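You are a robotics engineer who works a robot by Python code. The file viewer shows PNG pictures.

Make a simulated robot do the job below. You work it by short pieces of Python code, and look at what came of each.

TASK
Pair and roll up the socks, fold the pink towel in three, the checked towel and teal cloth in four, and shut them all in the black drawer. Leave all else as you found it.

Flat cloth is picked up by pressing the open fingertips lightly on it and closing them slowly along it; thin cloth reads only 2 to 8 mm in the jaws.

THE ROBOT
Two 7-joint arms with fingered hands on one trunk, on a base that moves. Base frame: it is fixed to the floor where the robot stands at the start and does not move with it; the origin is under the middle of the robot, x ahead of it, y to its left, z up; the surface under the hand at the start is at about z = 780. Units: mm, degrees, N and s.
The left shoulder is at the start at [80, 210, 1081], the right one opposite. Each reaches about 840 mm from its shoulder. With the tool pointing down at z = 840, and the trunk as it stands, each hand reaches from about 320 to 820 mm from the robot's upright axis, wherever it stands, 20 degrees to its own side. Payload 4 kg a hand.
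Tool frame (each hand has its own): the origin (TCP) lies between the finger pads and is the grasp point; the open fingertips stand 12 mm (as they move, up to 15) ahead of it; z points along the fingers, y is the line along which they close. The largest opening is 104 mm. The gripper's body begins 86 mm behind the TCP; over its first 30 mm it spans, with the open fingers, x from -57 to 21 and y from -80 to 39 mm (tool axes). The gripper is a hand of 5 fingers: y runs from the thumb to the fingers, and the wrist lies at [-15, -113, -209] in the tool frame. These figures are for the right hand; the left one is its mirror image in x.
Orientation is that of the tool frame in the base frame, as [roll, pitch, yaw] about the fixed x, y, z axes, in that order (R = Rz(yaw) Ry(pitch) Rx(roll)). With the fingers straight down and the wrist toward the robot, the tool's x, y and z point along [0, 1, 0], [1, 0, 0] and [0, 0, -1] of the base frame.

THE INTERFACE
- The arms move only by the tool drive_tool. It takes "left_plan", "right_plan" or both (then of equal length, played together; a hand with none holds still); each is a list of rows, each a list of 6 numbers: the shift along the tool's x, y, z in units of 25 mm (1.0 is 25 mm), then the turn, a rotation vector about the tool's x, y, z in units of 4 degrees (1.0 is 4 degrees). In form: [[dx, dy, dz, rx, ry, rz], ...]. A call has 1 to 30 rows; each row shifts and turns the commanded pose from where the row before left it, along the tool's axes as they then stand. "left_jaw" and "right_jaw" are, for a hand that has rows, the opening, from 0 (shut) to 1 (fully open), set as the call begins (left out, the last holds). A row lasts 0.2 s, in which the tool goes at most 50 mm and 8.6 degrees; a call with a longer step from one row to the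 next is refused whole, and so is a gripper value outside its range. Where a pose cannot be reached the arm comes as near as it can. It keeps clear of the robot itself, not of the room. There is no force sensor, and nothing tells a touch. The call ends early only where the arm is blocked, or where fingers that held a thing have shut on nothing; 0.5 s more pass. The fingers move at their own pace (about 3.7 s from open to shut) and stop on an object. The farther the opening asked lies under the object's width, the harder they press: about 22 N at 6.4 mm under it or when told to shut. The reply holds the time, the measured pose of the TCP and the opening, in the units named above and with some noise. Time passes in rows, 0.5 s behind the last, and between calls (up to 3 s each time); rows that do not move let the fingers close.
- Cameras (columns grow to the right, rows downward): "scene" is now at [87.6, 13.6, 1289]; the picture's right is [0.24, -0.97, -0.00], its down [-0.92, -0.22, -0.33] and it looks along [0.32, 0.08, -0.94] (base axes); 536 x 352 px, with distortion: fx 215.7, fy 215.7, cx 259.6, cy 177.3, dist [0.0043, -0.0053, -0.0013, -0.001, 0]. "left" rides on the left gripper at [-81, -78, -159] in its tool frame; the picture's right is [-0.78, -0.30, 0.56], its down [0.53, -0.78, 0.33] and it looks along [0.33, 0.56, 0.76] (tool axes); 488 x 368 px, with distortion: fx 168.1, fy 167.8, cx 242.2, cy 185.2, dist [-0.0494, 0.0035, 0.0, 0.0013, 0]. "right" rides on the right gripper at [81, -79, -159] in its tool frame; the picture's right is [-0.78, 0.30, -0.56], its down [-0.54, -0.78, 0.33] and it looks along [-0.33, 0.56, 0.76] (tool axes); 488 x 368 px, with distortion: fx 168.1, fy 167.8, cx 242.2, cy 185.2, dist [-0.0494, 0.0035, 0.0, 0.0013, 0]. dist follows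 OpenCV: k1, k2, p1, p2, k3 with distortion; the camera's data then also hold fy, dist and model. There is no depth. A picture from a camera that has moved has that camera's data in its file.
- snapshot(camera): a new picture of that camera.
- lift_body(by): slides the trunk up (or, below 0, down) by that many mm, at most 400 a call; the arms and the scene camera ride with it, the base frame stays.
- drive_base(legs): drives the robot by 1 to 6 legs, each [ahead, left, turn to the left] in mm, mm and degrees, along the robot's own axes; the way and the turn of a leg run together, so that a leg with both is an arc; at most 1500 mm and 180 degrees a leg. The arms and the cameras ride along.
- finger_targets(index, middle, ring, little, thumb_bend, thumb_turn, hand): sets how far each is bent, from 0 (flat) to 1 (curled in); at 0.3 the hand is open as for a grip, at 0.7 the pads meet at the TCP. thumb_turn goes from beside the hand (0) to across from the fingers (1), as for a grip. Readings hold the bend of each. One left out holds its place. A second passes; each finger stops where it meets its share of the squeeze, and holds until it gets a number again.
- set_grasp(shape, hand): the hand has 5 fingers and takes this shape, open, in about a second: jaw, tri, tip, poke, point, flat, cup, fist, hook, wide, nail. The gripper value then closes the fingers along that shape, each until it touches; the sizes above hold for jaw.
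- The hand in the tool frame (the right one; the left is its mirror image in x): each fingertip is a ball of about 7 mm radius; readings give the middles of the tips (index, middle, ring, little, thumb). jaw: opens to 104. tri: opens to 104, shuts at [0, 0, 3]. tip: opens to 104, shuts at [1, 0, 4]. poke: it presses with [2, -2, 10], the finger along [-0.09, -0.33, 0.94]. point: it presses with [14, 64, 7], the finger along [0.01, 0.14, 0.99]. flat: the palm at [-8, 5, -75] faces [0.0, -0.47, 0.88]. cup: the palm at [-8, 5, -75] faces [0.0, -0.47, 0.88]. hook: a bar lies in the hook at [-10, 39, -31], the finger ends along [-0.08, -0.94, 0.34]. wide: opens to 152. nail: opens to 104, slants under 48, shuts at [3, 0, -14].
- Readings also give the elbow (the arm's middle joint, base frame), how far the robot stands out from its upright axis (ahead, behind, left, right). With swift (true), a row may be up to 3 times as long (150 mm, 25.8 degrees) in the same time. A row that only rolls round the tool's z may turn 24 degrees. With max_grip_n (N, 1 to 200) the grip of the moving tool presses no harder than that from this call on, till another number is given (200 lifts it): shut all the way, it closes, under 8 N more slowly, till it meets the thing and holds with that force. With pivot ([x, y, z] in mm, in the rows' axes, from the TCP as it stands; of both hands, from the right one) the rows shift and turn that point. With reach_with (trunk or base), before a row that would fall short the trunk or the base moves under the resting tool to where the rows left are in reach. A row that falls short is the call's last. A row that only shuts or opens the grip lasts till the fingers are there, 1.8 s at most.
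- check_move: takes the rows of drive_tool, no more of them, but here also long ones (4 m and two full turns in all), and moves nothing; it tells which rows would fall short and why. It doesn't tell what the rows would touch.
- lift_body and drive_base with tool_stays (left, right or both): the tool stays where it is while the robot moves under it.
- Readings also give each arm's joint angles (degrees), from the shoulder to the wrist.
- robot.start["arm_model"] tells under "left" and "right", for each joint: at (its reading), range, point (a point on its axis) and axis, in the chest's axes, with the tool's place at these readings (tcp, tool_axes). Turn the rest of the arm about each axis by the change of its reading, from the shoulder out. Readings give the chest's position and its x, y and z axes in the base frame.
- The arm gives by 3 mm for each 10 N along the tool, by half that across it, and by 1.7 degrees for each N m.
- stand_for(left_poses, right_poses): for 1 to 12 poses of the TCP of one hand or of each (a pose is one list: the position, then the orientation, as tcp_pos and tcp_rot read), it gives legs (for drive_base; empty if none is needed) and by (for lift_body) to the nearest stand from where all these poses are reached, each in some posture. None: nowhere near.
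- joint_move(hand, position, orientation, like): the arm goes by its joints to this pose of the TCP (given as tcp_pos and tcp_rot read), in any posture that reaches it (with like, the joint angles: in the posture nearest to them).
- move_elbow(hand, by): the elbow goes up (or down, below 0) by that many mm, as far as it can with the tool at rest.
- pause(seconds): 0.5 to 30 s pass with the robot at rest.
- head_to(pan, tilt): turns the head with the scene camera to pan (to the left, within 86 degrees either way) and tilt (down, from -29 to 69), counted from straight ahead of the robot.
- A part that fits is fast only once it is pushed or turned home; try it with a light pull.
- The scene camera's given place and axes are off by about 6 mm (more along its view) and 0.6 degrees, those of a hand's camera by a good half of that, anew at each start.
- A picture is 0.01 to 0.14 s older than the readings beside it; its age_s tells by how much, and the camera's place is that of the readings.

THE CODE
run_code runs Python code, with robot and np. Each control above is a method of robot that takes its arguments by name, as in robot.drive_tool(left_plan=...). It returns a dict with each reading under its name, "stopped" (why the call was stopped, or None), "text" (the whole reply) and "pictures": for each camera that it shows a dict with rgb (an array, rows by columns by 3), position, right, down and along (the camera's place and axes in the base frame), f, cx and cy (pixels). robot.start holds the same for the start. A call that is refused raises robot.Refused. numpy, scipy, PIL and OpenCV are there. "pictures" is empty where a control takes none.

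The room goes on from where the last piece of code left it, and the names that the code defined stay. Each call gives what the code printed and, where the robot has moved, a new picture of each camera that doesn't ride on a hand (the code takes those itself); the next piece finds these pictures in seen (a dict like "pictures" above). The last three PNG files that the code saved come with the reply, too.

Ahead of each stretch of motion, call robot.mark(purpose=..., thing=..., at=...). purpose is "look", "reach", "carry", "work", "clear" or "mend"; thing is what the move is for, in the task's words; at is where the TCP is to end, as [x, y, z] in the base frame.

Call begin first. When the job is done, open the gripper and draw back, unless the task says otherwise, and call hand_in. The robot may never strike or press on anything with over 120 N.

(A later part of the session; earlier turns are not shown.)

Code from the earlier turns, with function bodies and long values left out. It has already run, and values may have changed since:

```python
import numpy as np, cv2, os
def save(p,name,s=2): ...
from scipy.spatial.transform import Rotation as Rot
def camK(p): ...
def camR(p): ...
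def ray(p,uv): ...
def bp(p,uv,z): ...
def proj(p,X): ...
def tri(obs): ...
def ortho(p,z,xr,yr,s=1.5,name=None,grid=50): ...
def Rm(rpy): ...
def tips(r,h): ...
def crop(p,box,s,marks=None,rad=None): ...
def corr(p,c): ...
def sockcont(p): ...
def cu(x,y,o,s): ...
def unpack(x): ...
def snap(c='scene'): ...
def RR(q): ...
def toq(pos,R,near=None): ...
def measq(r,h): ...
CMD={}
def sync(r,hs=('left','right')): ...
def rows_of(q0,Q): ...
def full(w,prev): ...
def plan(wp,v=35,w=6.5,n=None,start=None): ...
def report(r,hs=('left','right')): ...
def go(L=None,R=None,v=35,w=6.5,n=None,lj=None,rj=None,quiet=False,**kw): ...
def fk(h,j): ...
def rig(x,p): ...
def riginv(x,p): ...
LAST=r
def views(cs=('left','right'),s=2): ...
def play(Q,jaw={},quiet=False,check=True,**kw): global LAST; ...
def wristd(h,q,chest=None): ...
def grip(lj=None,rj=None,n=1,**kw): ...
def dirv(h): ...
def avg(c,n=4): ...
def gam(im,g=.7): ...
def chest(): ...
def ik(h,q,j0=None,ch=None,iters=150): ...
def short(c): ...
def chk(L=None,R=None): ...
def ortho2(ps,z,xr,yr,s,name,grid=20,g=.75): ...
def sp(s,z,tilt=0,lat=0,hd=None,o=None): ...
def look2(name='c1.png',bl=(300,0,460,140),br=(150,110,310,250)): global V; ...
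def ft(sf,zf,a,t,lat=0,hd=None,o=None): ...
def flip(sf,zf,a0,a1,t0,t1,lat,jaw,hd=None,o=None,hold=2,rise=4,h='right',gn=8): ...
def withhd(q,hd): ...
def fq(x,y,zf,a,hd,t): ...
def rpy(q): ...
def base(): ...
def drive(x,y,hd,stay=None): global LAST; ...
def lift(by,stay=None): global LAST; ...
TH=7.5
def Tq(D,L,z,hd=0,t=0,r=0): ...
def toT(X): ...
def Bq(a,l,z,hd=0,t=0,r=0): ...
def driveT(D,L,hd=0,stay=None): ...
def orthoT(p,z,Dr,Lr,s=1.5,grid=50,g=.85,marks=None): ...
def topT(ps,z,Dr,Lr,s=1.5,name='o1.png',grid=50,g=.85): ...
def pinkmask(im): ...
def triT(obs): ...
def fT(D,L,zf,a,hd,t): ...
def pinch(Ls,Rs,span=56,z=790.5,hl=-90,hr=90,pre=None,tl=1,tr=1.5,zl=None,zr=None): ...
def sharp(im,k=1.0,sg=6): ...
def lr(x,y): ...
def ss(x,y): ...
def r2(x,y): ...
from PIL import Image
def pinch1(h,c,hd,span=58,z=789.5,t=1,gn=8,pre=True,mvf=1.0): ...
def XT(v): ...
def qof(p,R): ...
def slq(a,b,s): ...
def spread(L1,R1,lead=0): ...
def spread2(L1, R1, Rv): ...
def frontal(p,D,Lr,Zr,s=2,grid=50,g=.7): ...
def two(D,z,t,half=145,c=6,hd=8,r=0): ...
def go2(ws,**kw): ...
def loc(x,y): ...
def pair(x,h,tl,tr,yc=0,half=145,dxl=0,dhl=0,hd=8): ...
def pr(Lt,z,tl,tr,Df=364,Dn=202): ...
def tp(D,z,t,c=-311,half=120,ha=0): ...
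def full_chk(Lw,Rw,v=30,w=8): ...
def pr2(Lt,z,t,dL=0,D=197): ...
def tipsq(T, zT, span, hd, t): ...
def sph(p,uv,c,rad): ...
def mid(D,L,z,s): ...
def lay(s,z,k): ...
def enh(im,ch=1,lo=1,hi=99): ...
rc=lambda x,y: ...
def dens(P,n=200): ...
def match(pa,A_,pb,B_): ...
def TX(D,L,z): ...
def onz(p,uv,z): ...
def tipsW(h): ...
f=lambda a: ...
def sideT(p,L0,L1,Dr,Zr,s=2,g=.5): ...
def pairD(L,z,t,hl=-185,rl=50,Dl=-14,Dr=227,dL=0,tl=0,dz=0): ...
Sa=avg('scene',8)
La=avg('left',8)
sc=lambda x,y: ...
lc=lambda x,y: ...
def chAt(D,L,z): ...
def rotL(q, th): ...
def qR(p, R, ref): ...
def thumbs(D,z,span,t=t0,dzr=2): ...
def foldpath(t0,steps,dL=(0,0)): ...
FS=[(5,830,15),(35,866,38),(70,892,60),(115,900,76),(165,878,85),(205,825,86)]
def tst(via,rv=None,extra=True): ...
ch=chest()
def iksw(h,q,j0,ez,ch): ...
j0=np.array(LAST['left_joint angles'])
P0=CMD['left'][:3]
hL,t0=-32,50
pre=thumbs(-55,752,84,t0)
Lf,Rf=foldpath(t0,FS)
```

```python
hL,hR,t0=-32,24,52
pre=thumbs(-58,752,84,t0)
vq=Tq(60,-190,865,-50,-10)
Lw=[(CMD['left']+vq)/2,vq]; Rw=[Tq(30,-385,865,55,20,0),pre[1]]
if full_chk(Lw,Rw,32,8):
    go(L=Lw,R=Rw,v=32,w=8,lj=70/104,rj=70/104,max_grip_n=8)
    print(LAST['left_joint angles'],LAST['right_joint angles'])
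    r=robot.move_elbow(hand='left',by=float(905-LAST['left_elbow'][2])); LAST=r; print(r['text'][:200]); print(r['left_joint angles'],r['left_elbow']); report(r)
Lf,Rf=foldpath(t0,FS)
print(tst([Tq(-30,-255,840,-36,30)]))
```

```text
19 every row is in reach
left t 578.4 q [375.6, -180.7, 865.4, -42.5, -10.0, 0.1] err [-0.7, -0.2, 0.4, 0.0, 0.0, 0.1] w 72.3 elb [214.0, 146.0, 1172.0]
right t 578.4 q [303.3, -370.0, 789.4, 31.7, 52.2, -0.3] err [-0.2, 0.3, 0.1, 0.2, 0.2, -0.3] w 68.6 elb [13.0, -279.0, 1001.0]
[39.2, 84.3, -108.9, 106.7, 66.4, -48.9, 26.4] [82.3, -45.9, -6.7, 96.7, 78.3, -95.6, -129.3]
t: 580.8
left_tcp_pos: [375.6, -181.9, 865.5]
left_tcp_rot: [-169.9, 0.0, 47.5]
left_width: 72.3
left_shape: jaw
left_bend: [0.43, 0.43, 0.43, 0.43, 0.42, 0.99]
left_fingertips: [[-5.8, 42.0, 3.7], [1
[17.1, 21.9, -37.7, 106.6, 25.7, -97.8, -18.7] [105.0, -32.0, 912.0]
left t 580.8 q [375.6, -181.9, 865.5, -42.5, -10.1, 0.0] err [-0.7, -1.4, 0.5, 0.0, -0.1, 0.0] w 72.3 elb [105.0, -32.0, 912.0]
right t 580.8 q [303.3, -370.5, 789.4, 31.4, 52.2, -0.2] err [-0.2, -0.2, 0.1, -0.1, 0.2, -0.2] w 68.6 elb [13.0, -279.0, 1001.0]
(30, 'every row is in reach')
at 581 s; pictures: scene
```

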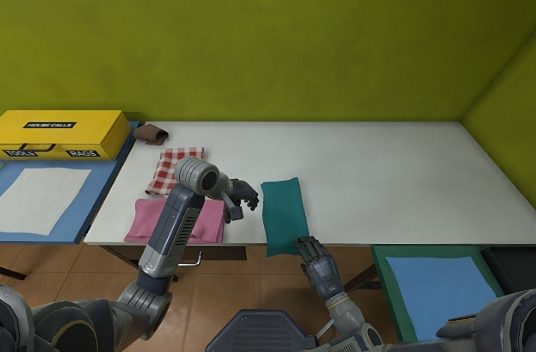

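```python
Lw=[Tq(-30,-255,840,-36,30),pre[0],thumbs(-14,745,84,t0)[0],thumbs(-13,776,16,t0)[0]]
Rw=[pre[1],pre[1],thumbs(-14,745,84,t0)[1],thumbs(-13,776,16,t0)[1]]
Q=plan({'left':Lw+Lf,'right':Rw+Rf},30,8); N=len(Q['left']); idx=np.linspace(0,N-1,min(N,30)).round().astype(int)
c=robot.check_move(**{h+'_plan':rows_of(CMD[h],Q[h][idx]) for h in Q}); print(N,c['text'])
Ra=avg('right',5)
Image.fromarray(gam(crop(Ra,(60,80,400,330),4),.5)).save('c1.png')
```

```text
30 right hand would fall short: row 22, 23, 24, 25, 26, 27, 28, 29, 30 (row 22: joint 1 at its end (1 is at the shoulder); short by 13.0 mm and 6.0 degrees; another posture of the arm reaches the last pose; with reach_with the robot looks for a place from which the rows are in reach)
left fingertips at the last pose, as now bent (base frame): [[568.0, -281.0, 806.0], [567.0, -267.0, 797.0], [568.0, -251.0, 790.0], [575.0, -232.0, 791.0], [495.0, -258.0, 843.0]]
right fingertips at the last pose, as now bent (base frame): [[574.0, -326.0, 803.0], [577.0, -341.0, 796.0], [581.0, -357.0, 791.0], [593.0, -373.0, 795.0], [509.0, -362.0, 844.0]]
at 581 s; pictures: scene, c1.png
```

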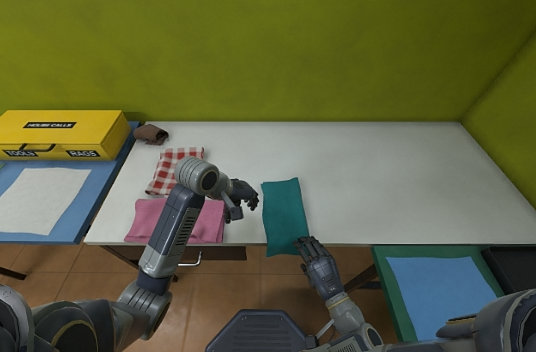

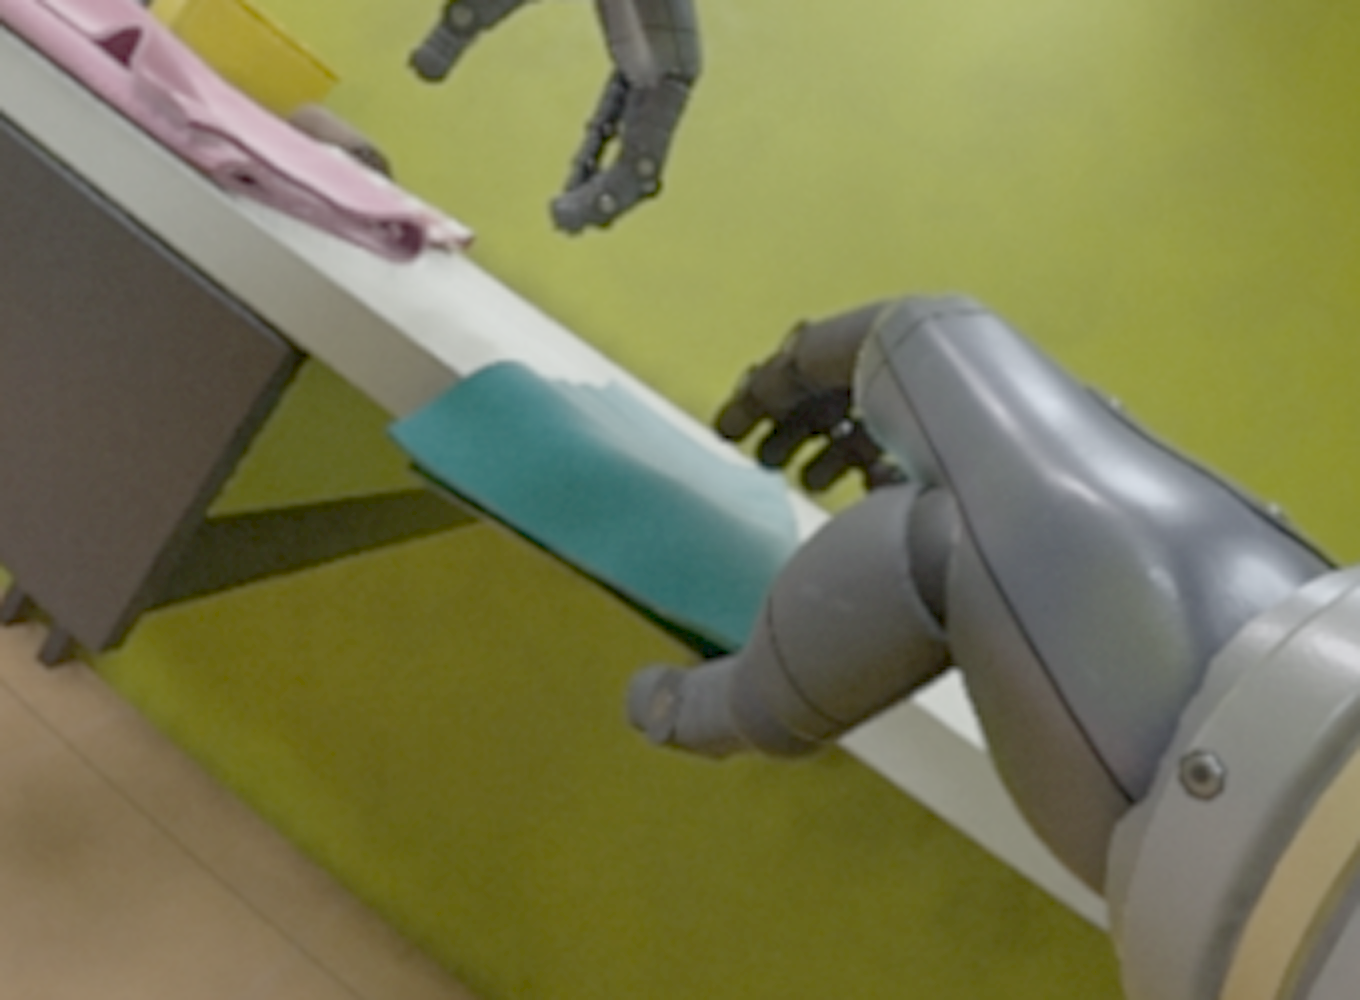

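```python
r=robot.move_elbow(hand='right',by=-25.); LAST=r; print(r['right_joint angles'],r['right_elbow']); report(r)
Q=plan({'left':Lw+Lf,'right':Rw+Rf},30,8); N=len(Q['left']); idx=np.linspace(0,N-1,min(N,30)).round().astype(int)
c=robot.check_move(**{h+'_plan':rows_of(CMD[h],Q[h][idx]) for h in Q}); print(N,c['text'])
rc=lambda x,y: cu(x,y,(60,80),4)
print('top corner',triT([(Sa,sc(155,465)),(Ra,rc(389,432))]))
print('lower corner',triT([(La,lc(412,150)),(Ra,rc(408,465))]))
def onD(p,uv,D):
    v=ray(p,uv)[0]; o=p['position']; n=np.r_[dirv(TH),0]; s=(D-toT(o)[0])/np.dot(v,n); X=o+s*v; return np.r_[toT(X),X[2]].round(1)
print('lower edge',[onD(Ra,rc(*u),-22) for u in [(408,465),(470,503),(560,555),(640,610),(705,658)]])
print('table edge',[onD(Ra,rc(*u),0) for u in [(300,270),(305,348),(900,703),(850,750)]])
print('drawer',[onD(Ra,rc(*u),0) for u in [(290,352),(92,652),(2,120)]])
```

```text
[82.3, -45.8, -6.7, 96.6, 78.3, -95.6, -129.4] [13.0, -279.0, 1001.0]
left t 581.3 q [375.8, -181.7, 865.6, -42.5, -10.0, 0.1] err [-0.5, -1.2, 0.6, 0.0, 0.0, 0.1] w 72.3 elb [105.0, -32.0, 912.0]
right t 581.3 q [303.3, -370.4, 789.3, 31.4, 52.2, -0.2] err [-0.2, -0.1, 0.0, -0.1, 0.2, -0.2] w 68.6 elb [13.0, -279.0, 1001.0]
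30 right hand would fall short: row 22, 23, 24, 25, 26, 27, 28, 29, 30 (row 22: joint 1 at its end (1 is at the shoulder); short by 13.0 mm and 6.0 degrees; another posture of the arm reaches the last pose; with reach_with the robot looks for a place from which the rows are in reach)
left fingertips at the last pose, as now bent (base frame): [[568.0, -281.0, 806.0], [567.0, -267.0, 797.0], [568.0, -251.0, 790.0], [575.0, -232.0, 791.0], [495.0, -258.0, 843.0]]
right fingertips at the last pose, as now bent (base frame): [[574.0, -326.0, 803.0], [577.0, -341.0, 796.0], [581.0, -357.0, 791.0], [593.0, -373.0, 795.0], [509.0, -362.0, 844.0]]
top corner (array([ -34.9, -267. ,  759.9]), array([0.4, 1. ]))
lower corner (array([ -28. , -275.5,  752.7]), array([0.3, 0.5]))
lower edge [array([ -22. , -273.2,  751. ]), array([ -22. , -297.2,  753.3]), array([ -22. , -330.4,  757.2]), array([ -22. , -360.6,  758.2]), array([ -22. , -385.2,  758.1])]
table edge [array([   0. , -186.4,  776. ]), array([   0. , -205.3,  754.1]), array([   0. , -448.2,  777. ]), array([  -0. , -444.1,  754.3])]
drawer [array([   0. , -201.2,  749.5]), array([   0. , -197.8,  608. ]), array([  0. , -34.2, 751.5])]
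at 581 s; pictures: scene
```

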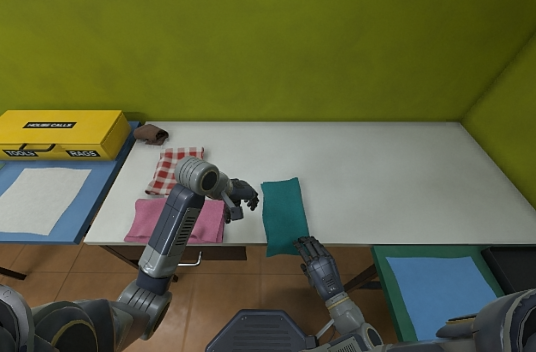

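```python
print(r['text'][-400:])
def swivel(h,q,j,steps,ch):
    # follow the arm's null space
    c,Rc=ch; pt=Rc.T@(np.array(q[:3])-c); Rt=Rc.T@RR(np.array(q,float)); out=[]; j=np.array(j,float)
    def e6(j):
        p,R,_=fk(h,j); return np.r_[p-pt,3*Rot.from_matrix(Rt.T@R).as_rotvec(degrees=True)]
    prev=None
    for k in range(abs(steps)):
        J=np.array([(e6(j+d)-e6(j-d))/.2 for d in np.eye(7)*.1]).T; n=np.linalg.svd(J)[2][-1]
        if prev is None: n=n*np.sign(n[0])*np.sign(steps)
        elif np.dot(n,prev)<0: n=-n
        prev=n; j=j+n*5
        for _ in range(3): j=j-np.linalg.pinv(J)@e6(j)
        el=Rc@fk(h,j)[2][3]+c; out.append((j.round(),np.r_[toT(el),el[2]].round()))
    return out
ch=chest()
for o in swivel('right',CMD['right'],LAST['right_joint angles'],-36,ch)[::4]: print(o)
q=thumbs(-14,740,84,t0)[1]; j,e,_=ik('right',q); print(j)
for o in swivel('right',q,j,-36,ch)[::4]: print(o)
```

```text
-95.6, -129.4]
right_elbow: [13.0, -279.0, 1001.0]
right hand out of reach, approached as far as the arm can: row 1
trunk travel left (down, up): [-571.0, 269.0]
robot x, y, heading: [-31.8, -300.1, 7.3]
stands out: [490.0, 270.0, 310.0, 290.0]
chest position: [-29.7, -301.2, 1195.8]
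chest axes: [[0.992, 0.126, -0.0015], [-0.126, 0.992, -0.0004], [0.0014, 0.0006, 1.0]]
head pan, tilt: [-0.1, 52.0]
(array([  79.,  -45.,   -7.,   97.,   80.,  -93., -128.]), array([-327., -244.,  999.]))
(array([  64.,  -44.,   -6.,   97.,   89.,  -82., -128.]), array([-380., -266.,  995.]))
(array([  50.,  -43.,   -4.,   97.,   98.,  -72., -128.]), array([-424., -299.,  991.]))
(array([  35.,  -43.,   -3.,   97.,  108.,  -63., -131.]), array([-459., -341.,  989.]))
(array([  22.,  -42.,   -1.,   97.,  119.,  -54., -135.]), array([-483., -386.,  988.]))
(array([   9.,  -42.,    1.,   97.,  131.,  -47., -141.]), array([-496., -433.,  988.]))
(array([  -3.,  -43.,    3.,   97.,  143.,  -42., -150.]), array([-500., -476.,  989.]))
(array([ -13.,  -43.,    4.,   97.,  157.,  -38., -159.]), array([-496., -515.,  990.]))
(array([ -23.,  -44.,    5.,   97.,  171.,  -36., -170.]), array([-487., -550.,  992.]))
[  83.23118269  -41.87639855  -16.39725798   92.01231329   77.46983683
  -86.62475103 -127.83226518]
(array([  80.,  -41.,  -16.,   92.,   80.,  -84., -127.]), array([-324., -260.,  983.]))
(array([  65.,  -39.,  -14.,   92.,   89.,  -75., -126.]), array([-371., -285.,  974.]))
(array([  50.,  -37.,  -11.,   92.,   98.,  -65., -127.]), array([-408., -320.,  966.]))
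(array([  36.,  -35.,   -8.,   92.,  108.,  -57., -129.]), array([-436., -359.,  962.]))
(array([  21.,  -34.,   -4.,   92.,  118.,  -49., -133.]), array([-455., -401.,  959.]))
(array([   8.,  -34.,   -0.,   92.,  129.,  -43., -139.]), array([-464., -442.,  958.]))
(array([  -5.,  -34.,    3.,   92.,  142.,  -38., -147.]), array([-466., -480.,  959.]))
(array([ -16.,  -35.,    6.,   92.,  155.,  -35., -156.]), array([-463., -515.,  960.]))
(array([ -26.,  -35.,    9.,   92.,  169.,  -33., -165.]), array([-455., -546.,  963.]))
at 581 s; pictures: none, as the robot has not moved
```

```python
U=thumbs(-14,739,84,t0,4); B_=thumbs(-52,741,84,t0,4)
Lw=[Tq(-30,-255,845,-36,30),B_[0],U[0]]; Rw=[(pre[1]+B_[1])/2,B_[1],U[1]]
robot.mark(purpose="reach",thing="teal cloth",at=[float(x) for x in U[1][:3]])
if full_chk(Lw,Rw,26,7):
    go(L=Lw,R=Rw,v=[28,22,12],w=7)
print(LAST['left_joint angles'],LAST['right_joint angles'])
Ra=avg('right',4); La=avg('left',4)
Image.fromarray(gam(np.hstack([crop(La,(160,110,380,310),4),crop(Ra,(110,110,330,310),4)]),.5)).save('c1.png')
for h in ('left','right'): print([np.r_[toT(x),x[2]].round() for x in tipsW(h)])
```

```text
12 every row is in reach
left t 585.0 q [336.9, -302.7, 775.1, -24.3, 51.8, -0.5] err [-0.5, -0.8, 0.8, 0.2, -0.2, -0.5] w 72.3 elb [-65.0, 11.0, 924.0]
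right t 585.0 q [347.2, -364.8, 777.8, 31.5, 52.1, -0.2] err [0.0, -0.3, -0.5, 0.0, 0.1, -0.2] w 68.6 elb [22.0, -290.0, 987.0]
[-55.0, -21.4, 1.5, 86.4, 44.8, 31.6, -39.0] [84.8, -42.4, -16.1, 92.2, 76.7, -88.2, -128.3]
[array([  26., -326.,  806.]), array([  35., -312.,  805.]), array([  42., -296.,  809.]), array([  42., -278.,  818.]), array([ -16., -294.,  739.])]
[array([  31., -352.,  808.]), array([  38., -368.,  808.]), array([  43., -384.,  810.]), array([  40., -401.,  820.]), array([ -15., -379.,  742.])]
at 585 s; pictures: scene, c1.png
```

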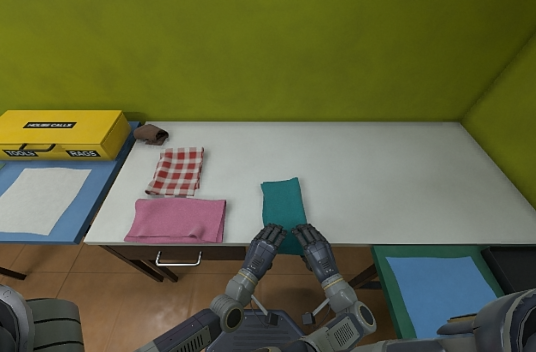

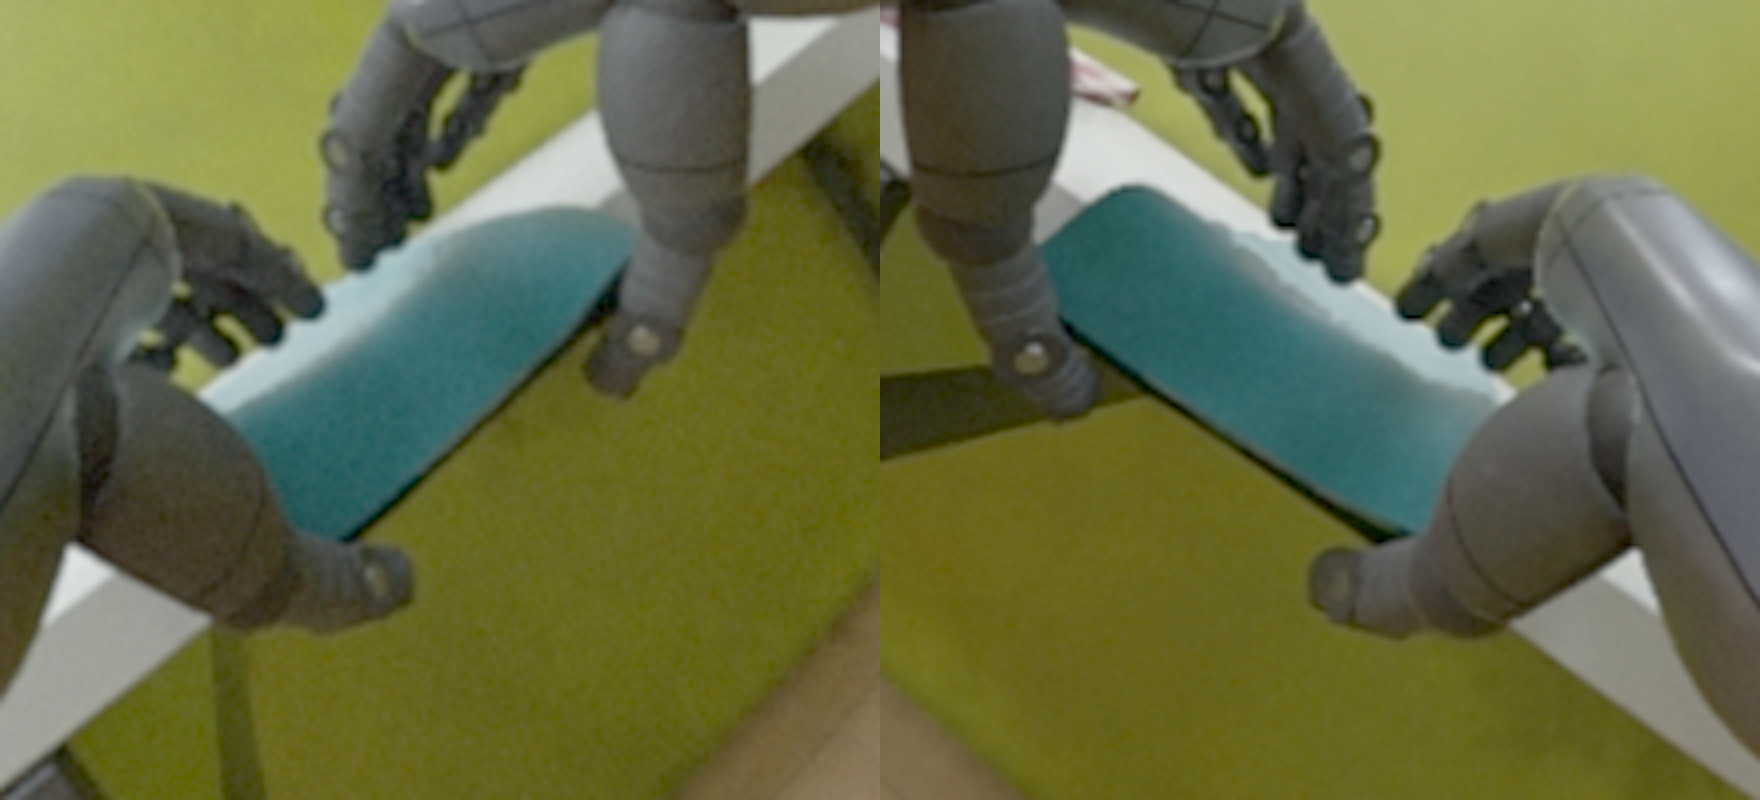

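```python
def chkfold():
    Lw=[thumbs(-13,776,16,t0)[0]]; Rw=[thumbs(-13,776,16,t0)[1]]
    Q=plan({'left':Lw+Lf,'right':Rw+Rf},20,6); N=len(Q['left']); idx=np.linspace(0,N-1,min(N,30)).round().astype(int)
    c=robot.check_move(**{h+'_plan':rows_of(CMD[h],Q[h][idx]) for h in Q}); print(N,c['text'].split('\n')[:-2]); return 'fall short' not in c['text']
if not chkfold():
    r=robot.move_elbow(hand='right',by=-20.); LAST=r; print(r['right_joint angles'],r['right_elbow'],'out of reach' in r['text']); report(r)
    chkfold()
```

```text
20 ['right hand would fall short: row 10, 11, 12, 13, 14, 15, 16, 17, 18, 19, 20 (row 10: joint 1 at its end (1 is at the shoulder); short by 3.0 mm and 1.0 degrees; another posture of the arm reaches the last pose; with reach_with the robot looks for a place from which the rows are in reach)']
[78.9, -41.3, -15.7, 92.4, 80.5, -84.1, -127.4] [2.0, -300.0, 983.0] False
left t 585.7 q [335.9, -302.8, 775.4, -24.3, 51.9, -0.3] err [-1.5, -0.9, 1.1, 0.2, -0.1, -0.3] w 72.3 elb [-66.0, 11.0, 924.0]
right t 585.7 q [346.9, -364.7, 778.6, 31.5, 52.2, -0.2] err [-0.3, -0.2, 0.3, 0.0, 0.2, -0.2] w 68.6 elb [2.0, -300.0, 983.0]
20 ['right hand would fall short: row 11, 12, 13, 14, 15, 16, 17, 18, 19, 20 (row 11: joint 1 at its end (1 is at the shoulder); short by 12.0 mm and 6.0 degrees; another posture of the arm reaches the last pose; with reach_with the robot looks for a place from which the rows are in reach)']
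at 586 s; pictures: scene
```

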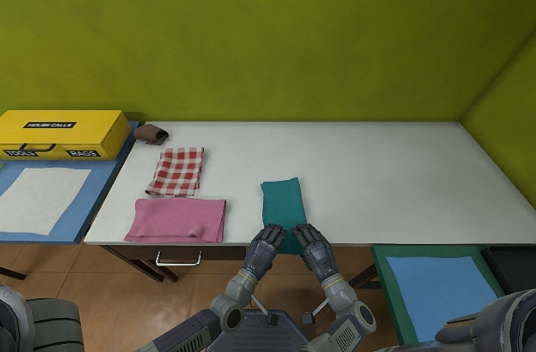

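```python
r=robot.move_elbow(hand='right',by=-120.); LAST=r; print(r['right_joint angles'],r['right_elbow'],'out of reach' in r['text']); report(r)
chkfold()
```

```text
[79.0, -41.4, -15.7, 92.4, 80.5, -84.2, -127.5] [3.0, -300.1, 983.0] True
left t 586.1 q [336.2, -302.7, 775.2, -24.3, 51.9, -0.3] err [-1.2, -0.8, 0.9, 0.2, -0.1, -0.3] w 72.3 elb [-65.0, 11.0, 924.0]
right t 586.1 q [347.1, -364.5, 778.4, 31.4, 52.2, -0.2] err [-0.1, 0.0, 0.1, -0.1, 0.2, -0.2] w 68.6 elb [3.0, -300.1, 983.0]
20 ['right hand would fall short: row 11, 12, 13, 14, 15, 16, 17, 18, 19, 20 (row 11: joint 1 at its end (1 is at the shoulder); short by 12.0 mm and 6.0 degrees; another posture of the arm reaches the last pose; with reach_with the robot looks for a place from which the rows are in reach)']
at 586 s; pictures: scene
```

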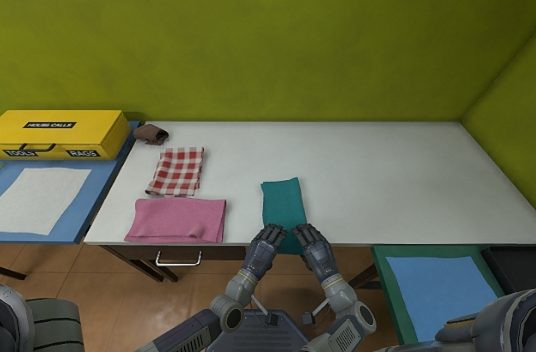

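```python
def chkpath(FS_,pr=True):
    Lf,Rf=foldpath(t0,FS_)
    Q=plan({'left':[thumbs(-13,776,16,t0)[0]]+Lf,'right':[thumbs(-13,776,16,t0)[1]]+Rf},20,6); N=len(Q['left']); idx=np.linspace(0,N-1,min(N,30)).round().astype(int)
    c=robot.check_move(**{h+'_plan':rows_of(CMD[h],Q[h][idx]) for h in Q}); print(N,[x[:200] for x in c['text'].split('\n')[:-2]]); return 'fall short' not in c['text']
for FS_ in ([(0,805,30),(15,835,58),(55,870,75),(110,890,82),(165,875,86),(205,825,86)],
            [(0,800,40),(10,820,70),(50,860,85),(110,885,88),(165,875,88),(205,825,86)],
            [(10,815,5),(50,860,15),(100,890,35),(150,885,60),(185,860,78),(205,825,86)],
            [(20,815,0),(80,865,5),(130,880,25),(170,870,55),(195,850,75),(205,825,86)]):
    chkpath(FS_)
```

```text
23 ['right hand would fall short: row 13, 14, 15, 16, 17, 18, 19, 20, 21, 22, 23 (row 13: joint 1 at its end (1 is at the shoulder); short by 21.0 mm and 6.0 degrees; another posture of the arm reaches the']
25 ['right hand would fall short: row 14, 15, 16, 17, 18, 19, 20, 21, 22, 23, 24, 25 (row 14: joint 1 at its end (1 is at the shoulder); short by 17.0 mm and 6.0 degrees; another posture of the arm reaches']
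19 ['right hand would fall short: row 11, 12, 13, 14, 15, 16, 17, 18, 19 (row 11: joint 1 at its end (1 is at the shoulder); short by 11.0 mm and 5.0 degrees; another posture of the arm reaches the last po']
21 ['every row is in reach']
at 586 s; pictures: scene
```

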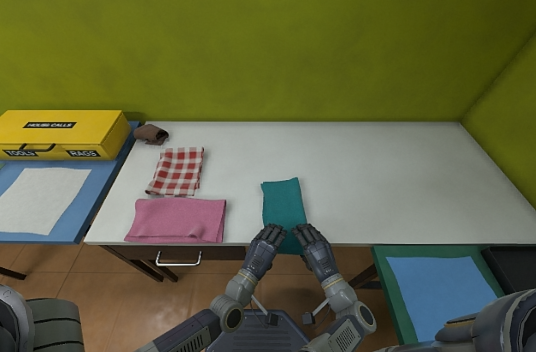

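```python
for FS_ in ([(10,820,0),(45,870,0),(85,900,8),(125,900,35),(170,875,68),(205,825,86)],
            [(10,820,-5),(45,870,-10),(85,905,0),(125,905,30),(170,875,68),(205,825,86)],
            [(14,818,0),(58,868,3),(100,892,15),(140,888,42),(178,865,70),(205,825,86)],
            [(14,818,0),(62,868,2),(110,890,15),(150,882,42),(182,860,70),(205,825,86)],
            ):
    chkpath(FS_)
```

```text
22 ['right hand would fall short: row 14, 15, 16, 17, 18, 19, 20, 21, 22 (row 14: joint 1 at its end (1 is at the shoulder); short by 8.0 mm and 5.0 degrees; another posture of the arm reaches the last pos']
24 ['right hand would fall short: row 15, 16, 17, 18, 19, 20, 21, 22, 23, 24 (row 15: joint 1 at its end (1 is at the shoulder); short by 3.0 mm and 3.0 degrees; another posture of the arm reaches the last']
21 ['right hand would fall short: row 13, 14, 15, 16, 17, 18, 19, 20, 21 (row 13: joint 1 at its end (1 is at the shoulder); short by 7.0 mm and 5.0 degrees; another posture of the arm reaches the last pos']
22 ['right hand would fall short: row 13, 14, 15, 16, 17, 18, 19, 20, 21, 22 (row 13: joint 1 at its end (1 is at the shoulder); short by 3.0 mm and 2.0 degrees; another posture of the arm reaches the last']
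at 586 s; pictures: scene
```

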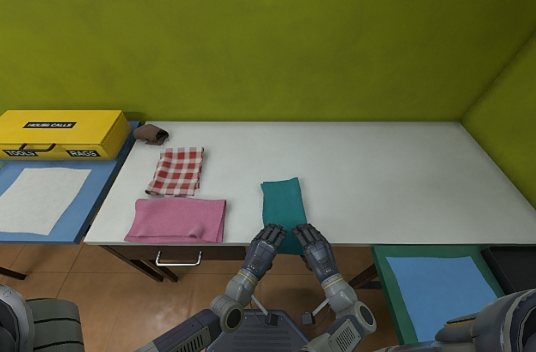

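```python
robot.mark(purpose="work",thing="teal cloth",at=[float(x) for x in Rf[-1][:3]])
U=thumbs(-14,772,50,t0,2)
go(L=U[0],R=U[1],n=6,lj=36/104,rj=36/104,quiet=True)
U=thumbs(-13,777,20,t0,1)
go(L=U[0],R=U[1],n=6,lj=0,rj=0,max_grip_n=8,quiet=True)
r=grip(0,0)
print(r['left_fingertips'],r['right_fingertips'])
Ra=avg('right',4); La=avg('left',4)
Image.fromarray(gam(np.hstack([crop(La,(160,110,380,310),4),crop(Ra,(110,110,330,310),4)]),.5)).save('c1.png')
```

```text
left t 590.9 q [320.6, -295.3, 789.5, -24.4, 52.2, -0.3] err [0.2, -1.7, 2.5, 0.1, 0.2, -0.3] w 11.2 elb [-80.0, 22.0, 933.0]
right t 590.9 q [330.5, -373.6, 788.1, 31.5, 52.3, -0.2] err [-0.8, 1.1, 0.1, 0.0, 0.3, -0.2] w 14.9 elb [-4.0, -298.0, 987.0]
[[-5.8, 10.2, 2.8], [10.2, 9.9, 4.0], [27.8, 5.7, 0.9], [41.0, 6.9, -12.3], [-1.0, -10.6, 1.2]] [[7.9, 13.1, 4.0], [-10.8, 13.1, 2.8], [-26.7, 8.9, 0.1], [-42.5, 10.7, -12.1], [2.4, -8.8, 1.4]]
at 591 s; pictures: scene, c1.png
```

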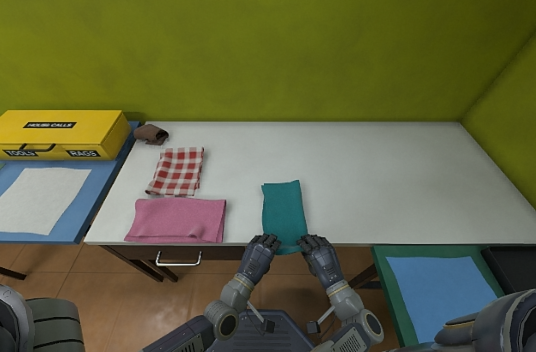

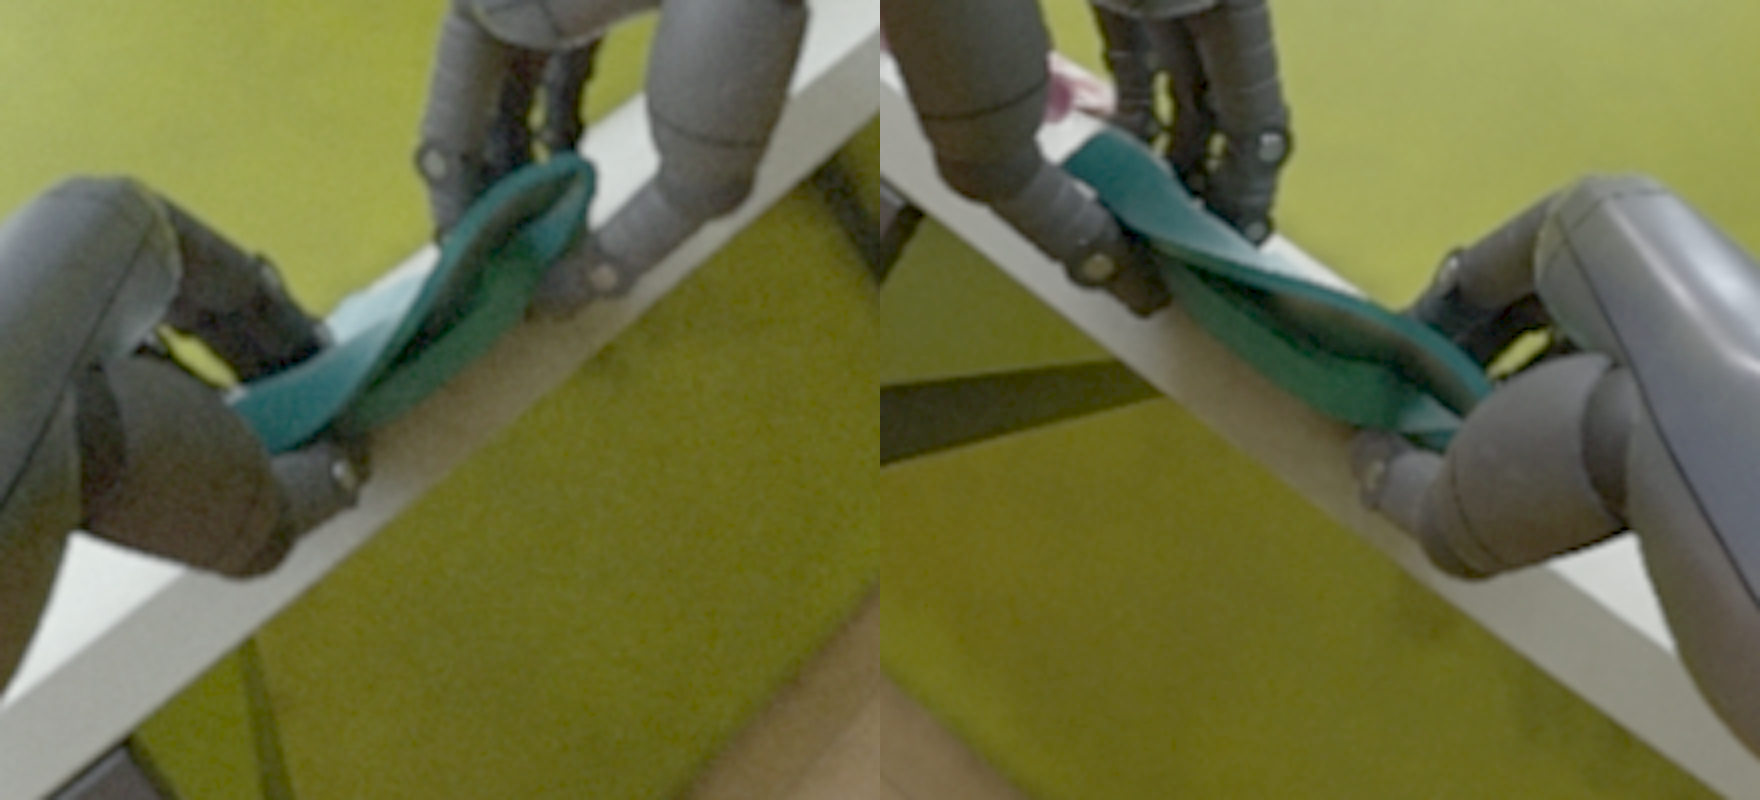

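```python
FS=[(2,822,12),(20,852,26),(45,875,44),(75,892,62),(115,898,76),(160,878,85)]
Lf,Rf=foldpath(t0,FS)
go(L=Lf[:2],R=Rf[:2],v=[13,16],w=5)
print(LAST['right_joint angles'],LAST['left_joint angles'],LAST['left_fingertips'],LAST['right_fingertips'])
if not full_chk(Lf[2:],Rf[2:],18,6):
    r=robot.move_elbow(hand='right',by=-90.); LAST=r; print(r['right_joint angles'],r['right_elbow'],'out of reach' in r['text']); report(r)
    full_chk(Lf[2:],Rf[2:],18,6)
Sa=avg('scene',3); V=views()
topT([Sa],787,(-80,320),(-480,-200),2.1,'o1.png',g=.55)
```

```text
left t 593.0 q [349.9, -291.1, 851.4, -14.1, 28.7, -15.5] err [-0.3, -2.1, -0.6, 0.2, 0.0, -0.2] w 4.0 elb [-121.0, -156.0, 941.0]
right t 593.0 q [360.2, -370.5, 851.1, 24.0, 27.5, 11.5] err [-0.9, 0.8, -0.9, 0.1, 0.0, -0.1] w 7.6 elb [-8.0, -290.0, 997.0]
[78.5, -45.4, -33.7, 122.5, 43.0, -75.6, -80.0] [24.4, -29.1, -41.0, 114.9, 22.0, -33.1, -30.0] [[-6.1, 7.0, 4.1], [10.2, 7.2, 3.9], [27.9, 1.3, 0.7], [42.5, 2.8, -11.5], [-1.2, -11.1, 2.8]] [[5.6, 11.2, 4.4], [-10.6, 8.7, 3.5], [-27.0, 5.1, 0.2], [-42.8, 6.0, -12.1], [2.2, -8.6, 2.3]]
12 right hand would fall short: row 5, 6, 7, 8, 9, 10, 11, 12 (row 5: joint 1 at its end (1 is at the shoulder); short by 5.0 mm and 2.0 degrees; another posture of the arm reaches the last pose; with reach_with the robot looks for a place from which the rows are in reach)
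[75.4, -43.6, -32.9, 122.4, 44.0, -73.9, -77.8] [-17.0, -301.0, 990.0] True
left t 594.2 q [349.4, -291.2, 851.7, -14.1, 28.8, -15.7] err [-0.8, -2.2, -0.3, 0.2, 0.1, -0.3] w 2.0 elb [-121.0, -156.0, 941.0]
right t 594.2 q [360.3, -370.9, 851.5, 24.1, 27.6, 11.8] err [-0.8, 0.4, -0.5, 0.2, 0.1, 0.2] w 5.6 elb [-17.0, -301.0, 990.0]
12 right hand would fall short: row 5, 6, 7, 8, 9, 10, 11, 12 (row 5: joint 1 at its end (1 is at the shoulder); short by 5.0 mm and 2.0 degrees; another posture of the arm reaches the last pose; with reach_with the robot looks for a place from which the rows are in reach)
at 594 s; pictures: scene, hands.png, o1.png
```

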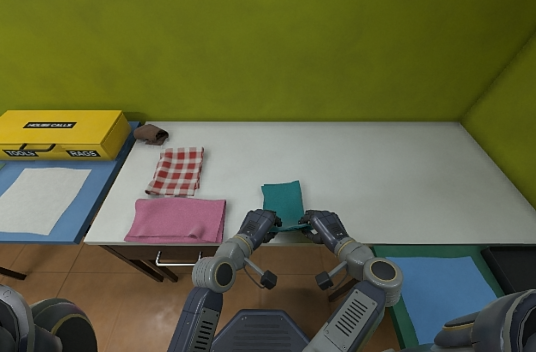

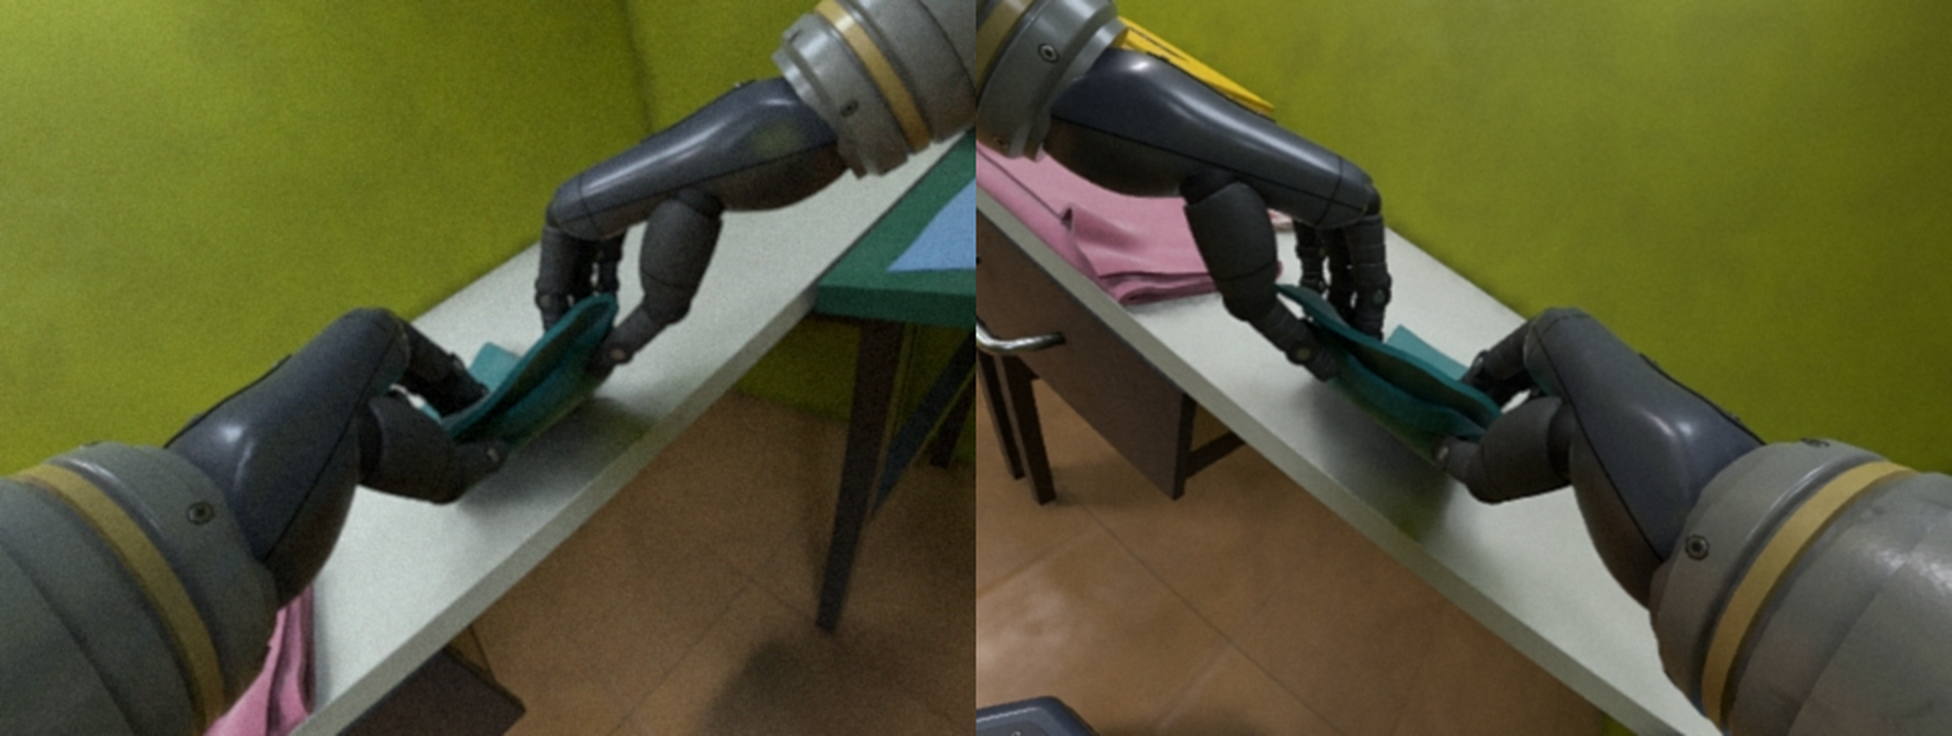

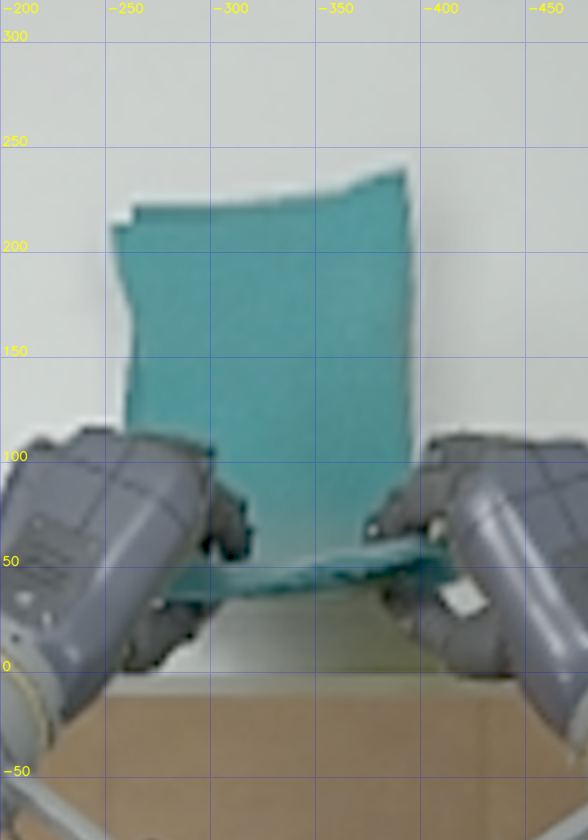

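```python
def tryp(FS_,dz):
    a_,b_=foldpath(t0,[(D,z-dz,th) for D,z,th in FS_]); return full_chk(a_,b_,18,6)
for dz,FS_ in [(30,[(55,892,34),(90,898,50),(130,888,70),(165,862,82),(195,822,86)]),
               (45,[(60,900,32),(95,900,48),(130,888,68),(165,862,82),(195,822,86)]),
               (45,[(65,897,28),(105,895,40),(140,882,60),(170,858,78),(195,822,86)]),
               (60,[(60,905,32),(95,900,48),(130,888,68),(160,862,82),(185,822,86)]),
               (0,[(60,868,20),(105,882,22),(140,878,38),(175,858,65),(200,822,86)]),
               (0,[(60,866,12),(110,878,15),(145,874,35),(178,855,62),(200,822,86)])]:
    print(dz,tryp(FS_,dz))
```

```text
14 right hand would fall short: row 5, 6, 7, 8, 9, 10, 11, 12, 13, 14 (row 5: joint 1 at its end (1 is at the shoulder); short by 7.0 mm and 3.0 degrees; another posture of the arm reaches the last pose; with reach_with the robot looks for a place from which the rows are in reach)
30 False
14 right hand would fall short: row 6, 7, 8, 9, 10, 11, 12, 13, 14 (row 6: joint 1 at its end (1 is at the shoulder); short by 10.0 mm and 6.0 degrees; another posture of the arm reaches the last pose; with reach_with the robot looks for a place from which the rows are in reach)
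45 False
14 right hand would fall short: row 6, 7, 8, 9, 10, 11, 12, 13, 14 (row 6: joint 1 at its end (1 is at the shoulder); short by 7.0 mm and 4.0 degrees; another posture of the arm reaches the last pose; with reach_with the robot looks for a place from which the rows are in reach)
45 False
14 right hand would fall short: row 6, 7, 8, 9, 10, 11, 12, 13, 14 (row 6: joint 1 at its end (1 is at the shoulder); short by 9.0 mm and 5.0 degrees; another posture of the arm reaches the last pose; with reach_with the robot looks for a place from which the rows are in reach)
60 False
16 right hand would fall short: row 8, 9, 10, 11, 12, 13, 14, 15, 16 (row 8: joint 1 at its end (1 is at the shoulder); short by 9.0 mm and 5.0 degrees; another posture of the arm reaches the last pose; with reach_with the robot looks for a place from which the rows are in reach)
0 False
18 right hand would fall short: row 9, 10, 11, 12, 13, 14, 15, 16, 17, 18 (row 9: joint 1 at its end (1 is at the shoulder); short by 4.0 mm and 3.0 degrees; another posture of the arm reaches the last pose; with reach_with the robot looks for a place from which the rows are in reach)
0 False
at 594 s; pictures: scene
```

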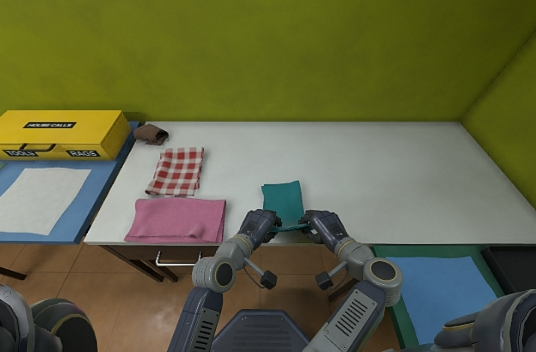

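```python
a_,b_=foldpath(t0,[(40,870,36),(62,884,48)])
if full_chk(a_,b_,18,5):
    go(L=a_,R=b_,v=16,w=5)
    print(LAST['right_joint angles'],LAST['left_joint angles'])
    r=robot.move_elbow(hand='right',by=float(900-LAST['right_elbow'][2])); LAST=r; print(r['right_joint angles'],r['right_elbow'],'out of reach' in r['text']); report(r)
    tryp([(90,895,64),(125,893,77),(160,872,84),(195,824,86)],0)
Sa=avg('scene',3); V=views()
topT([Sa],787,(-80,320),(-480,-200),2.1,'o1.png',g=.55)
```

```text
5 every row is in reach
left t 595.6 q [392.0, -285.0, 883.8, -11.7, 7.9, -23.6] err [0.1, -1.5, -0.2, 0.1, -0.1, -0.2] w 2.0 elb [54.0, -23.0, 903.0]
right t 595.6 q [402.4, -365.2, 883.7, 22.0, 6.1, 18.0] err [-0.3, 0.6, -0.3, -0.1, -0.2, 0.3] w 4.6 elb [64.0, -392.0, 915.0]
[102.3, -20.5, -86.0, 119.9, 16.7, -90.2, -27.1] [38.5, 13.9, -70.7, 112.4, 19.0, -66.3, 25.9]
[101.1, -14.7, -88.2, 119.9, 20.0, -88.2, -21.6] [59.0, -422.0, 906.0] False
left t 596.3 q [391.5, -285.6, 884.4, -11.7, 8.0, -23.6] err [-0.4, -2.1, 0.4, 0.0, -0.0, -0.2] w 2.0 elb [54.0, -23.0, 903.0]
right t 596.3 q [401.8, -365.8, 883.9, 22.0, 6.2, 17.9] err [-0.9, -0.0, -0.1, -0.1, -0.1, 0.2] w 4.6 elb [59.0, -422.0, 906.0]
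11 right hand would fall short: row 1, 2, 3, 4, 5, 6, 7, 8, 9, 10, 11 (row 1: joint 1 at its end (1 is at the shoulder); short by 8.0 mm and 5.0 degrees; another posture of the arm reaches the last pose; with reach_with the robot looks for a place from which the rows are in reach)
at 596 s; pictures: scene, hands.png, o1.png
```

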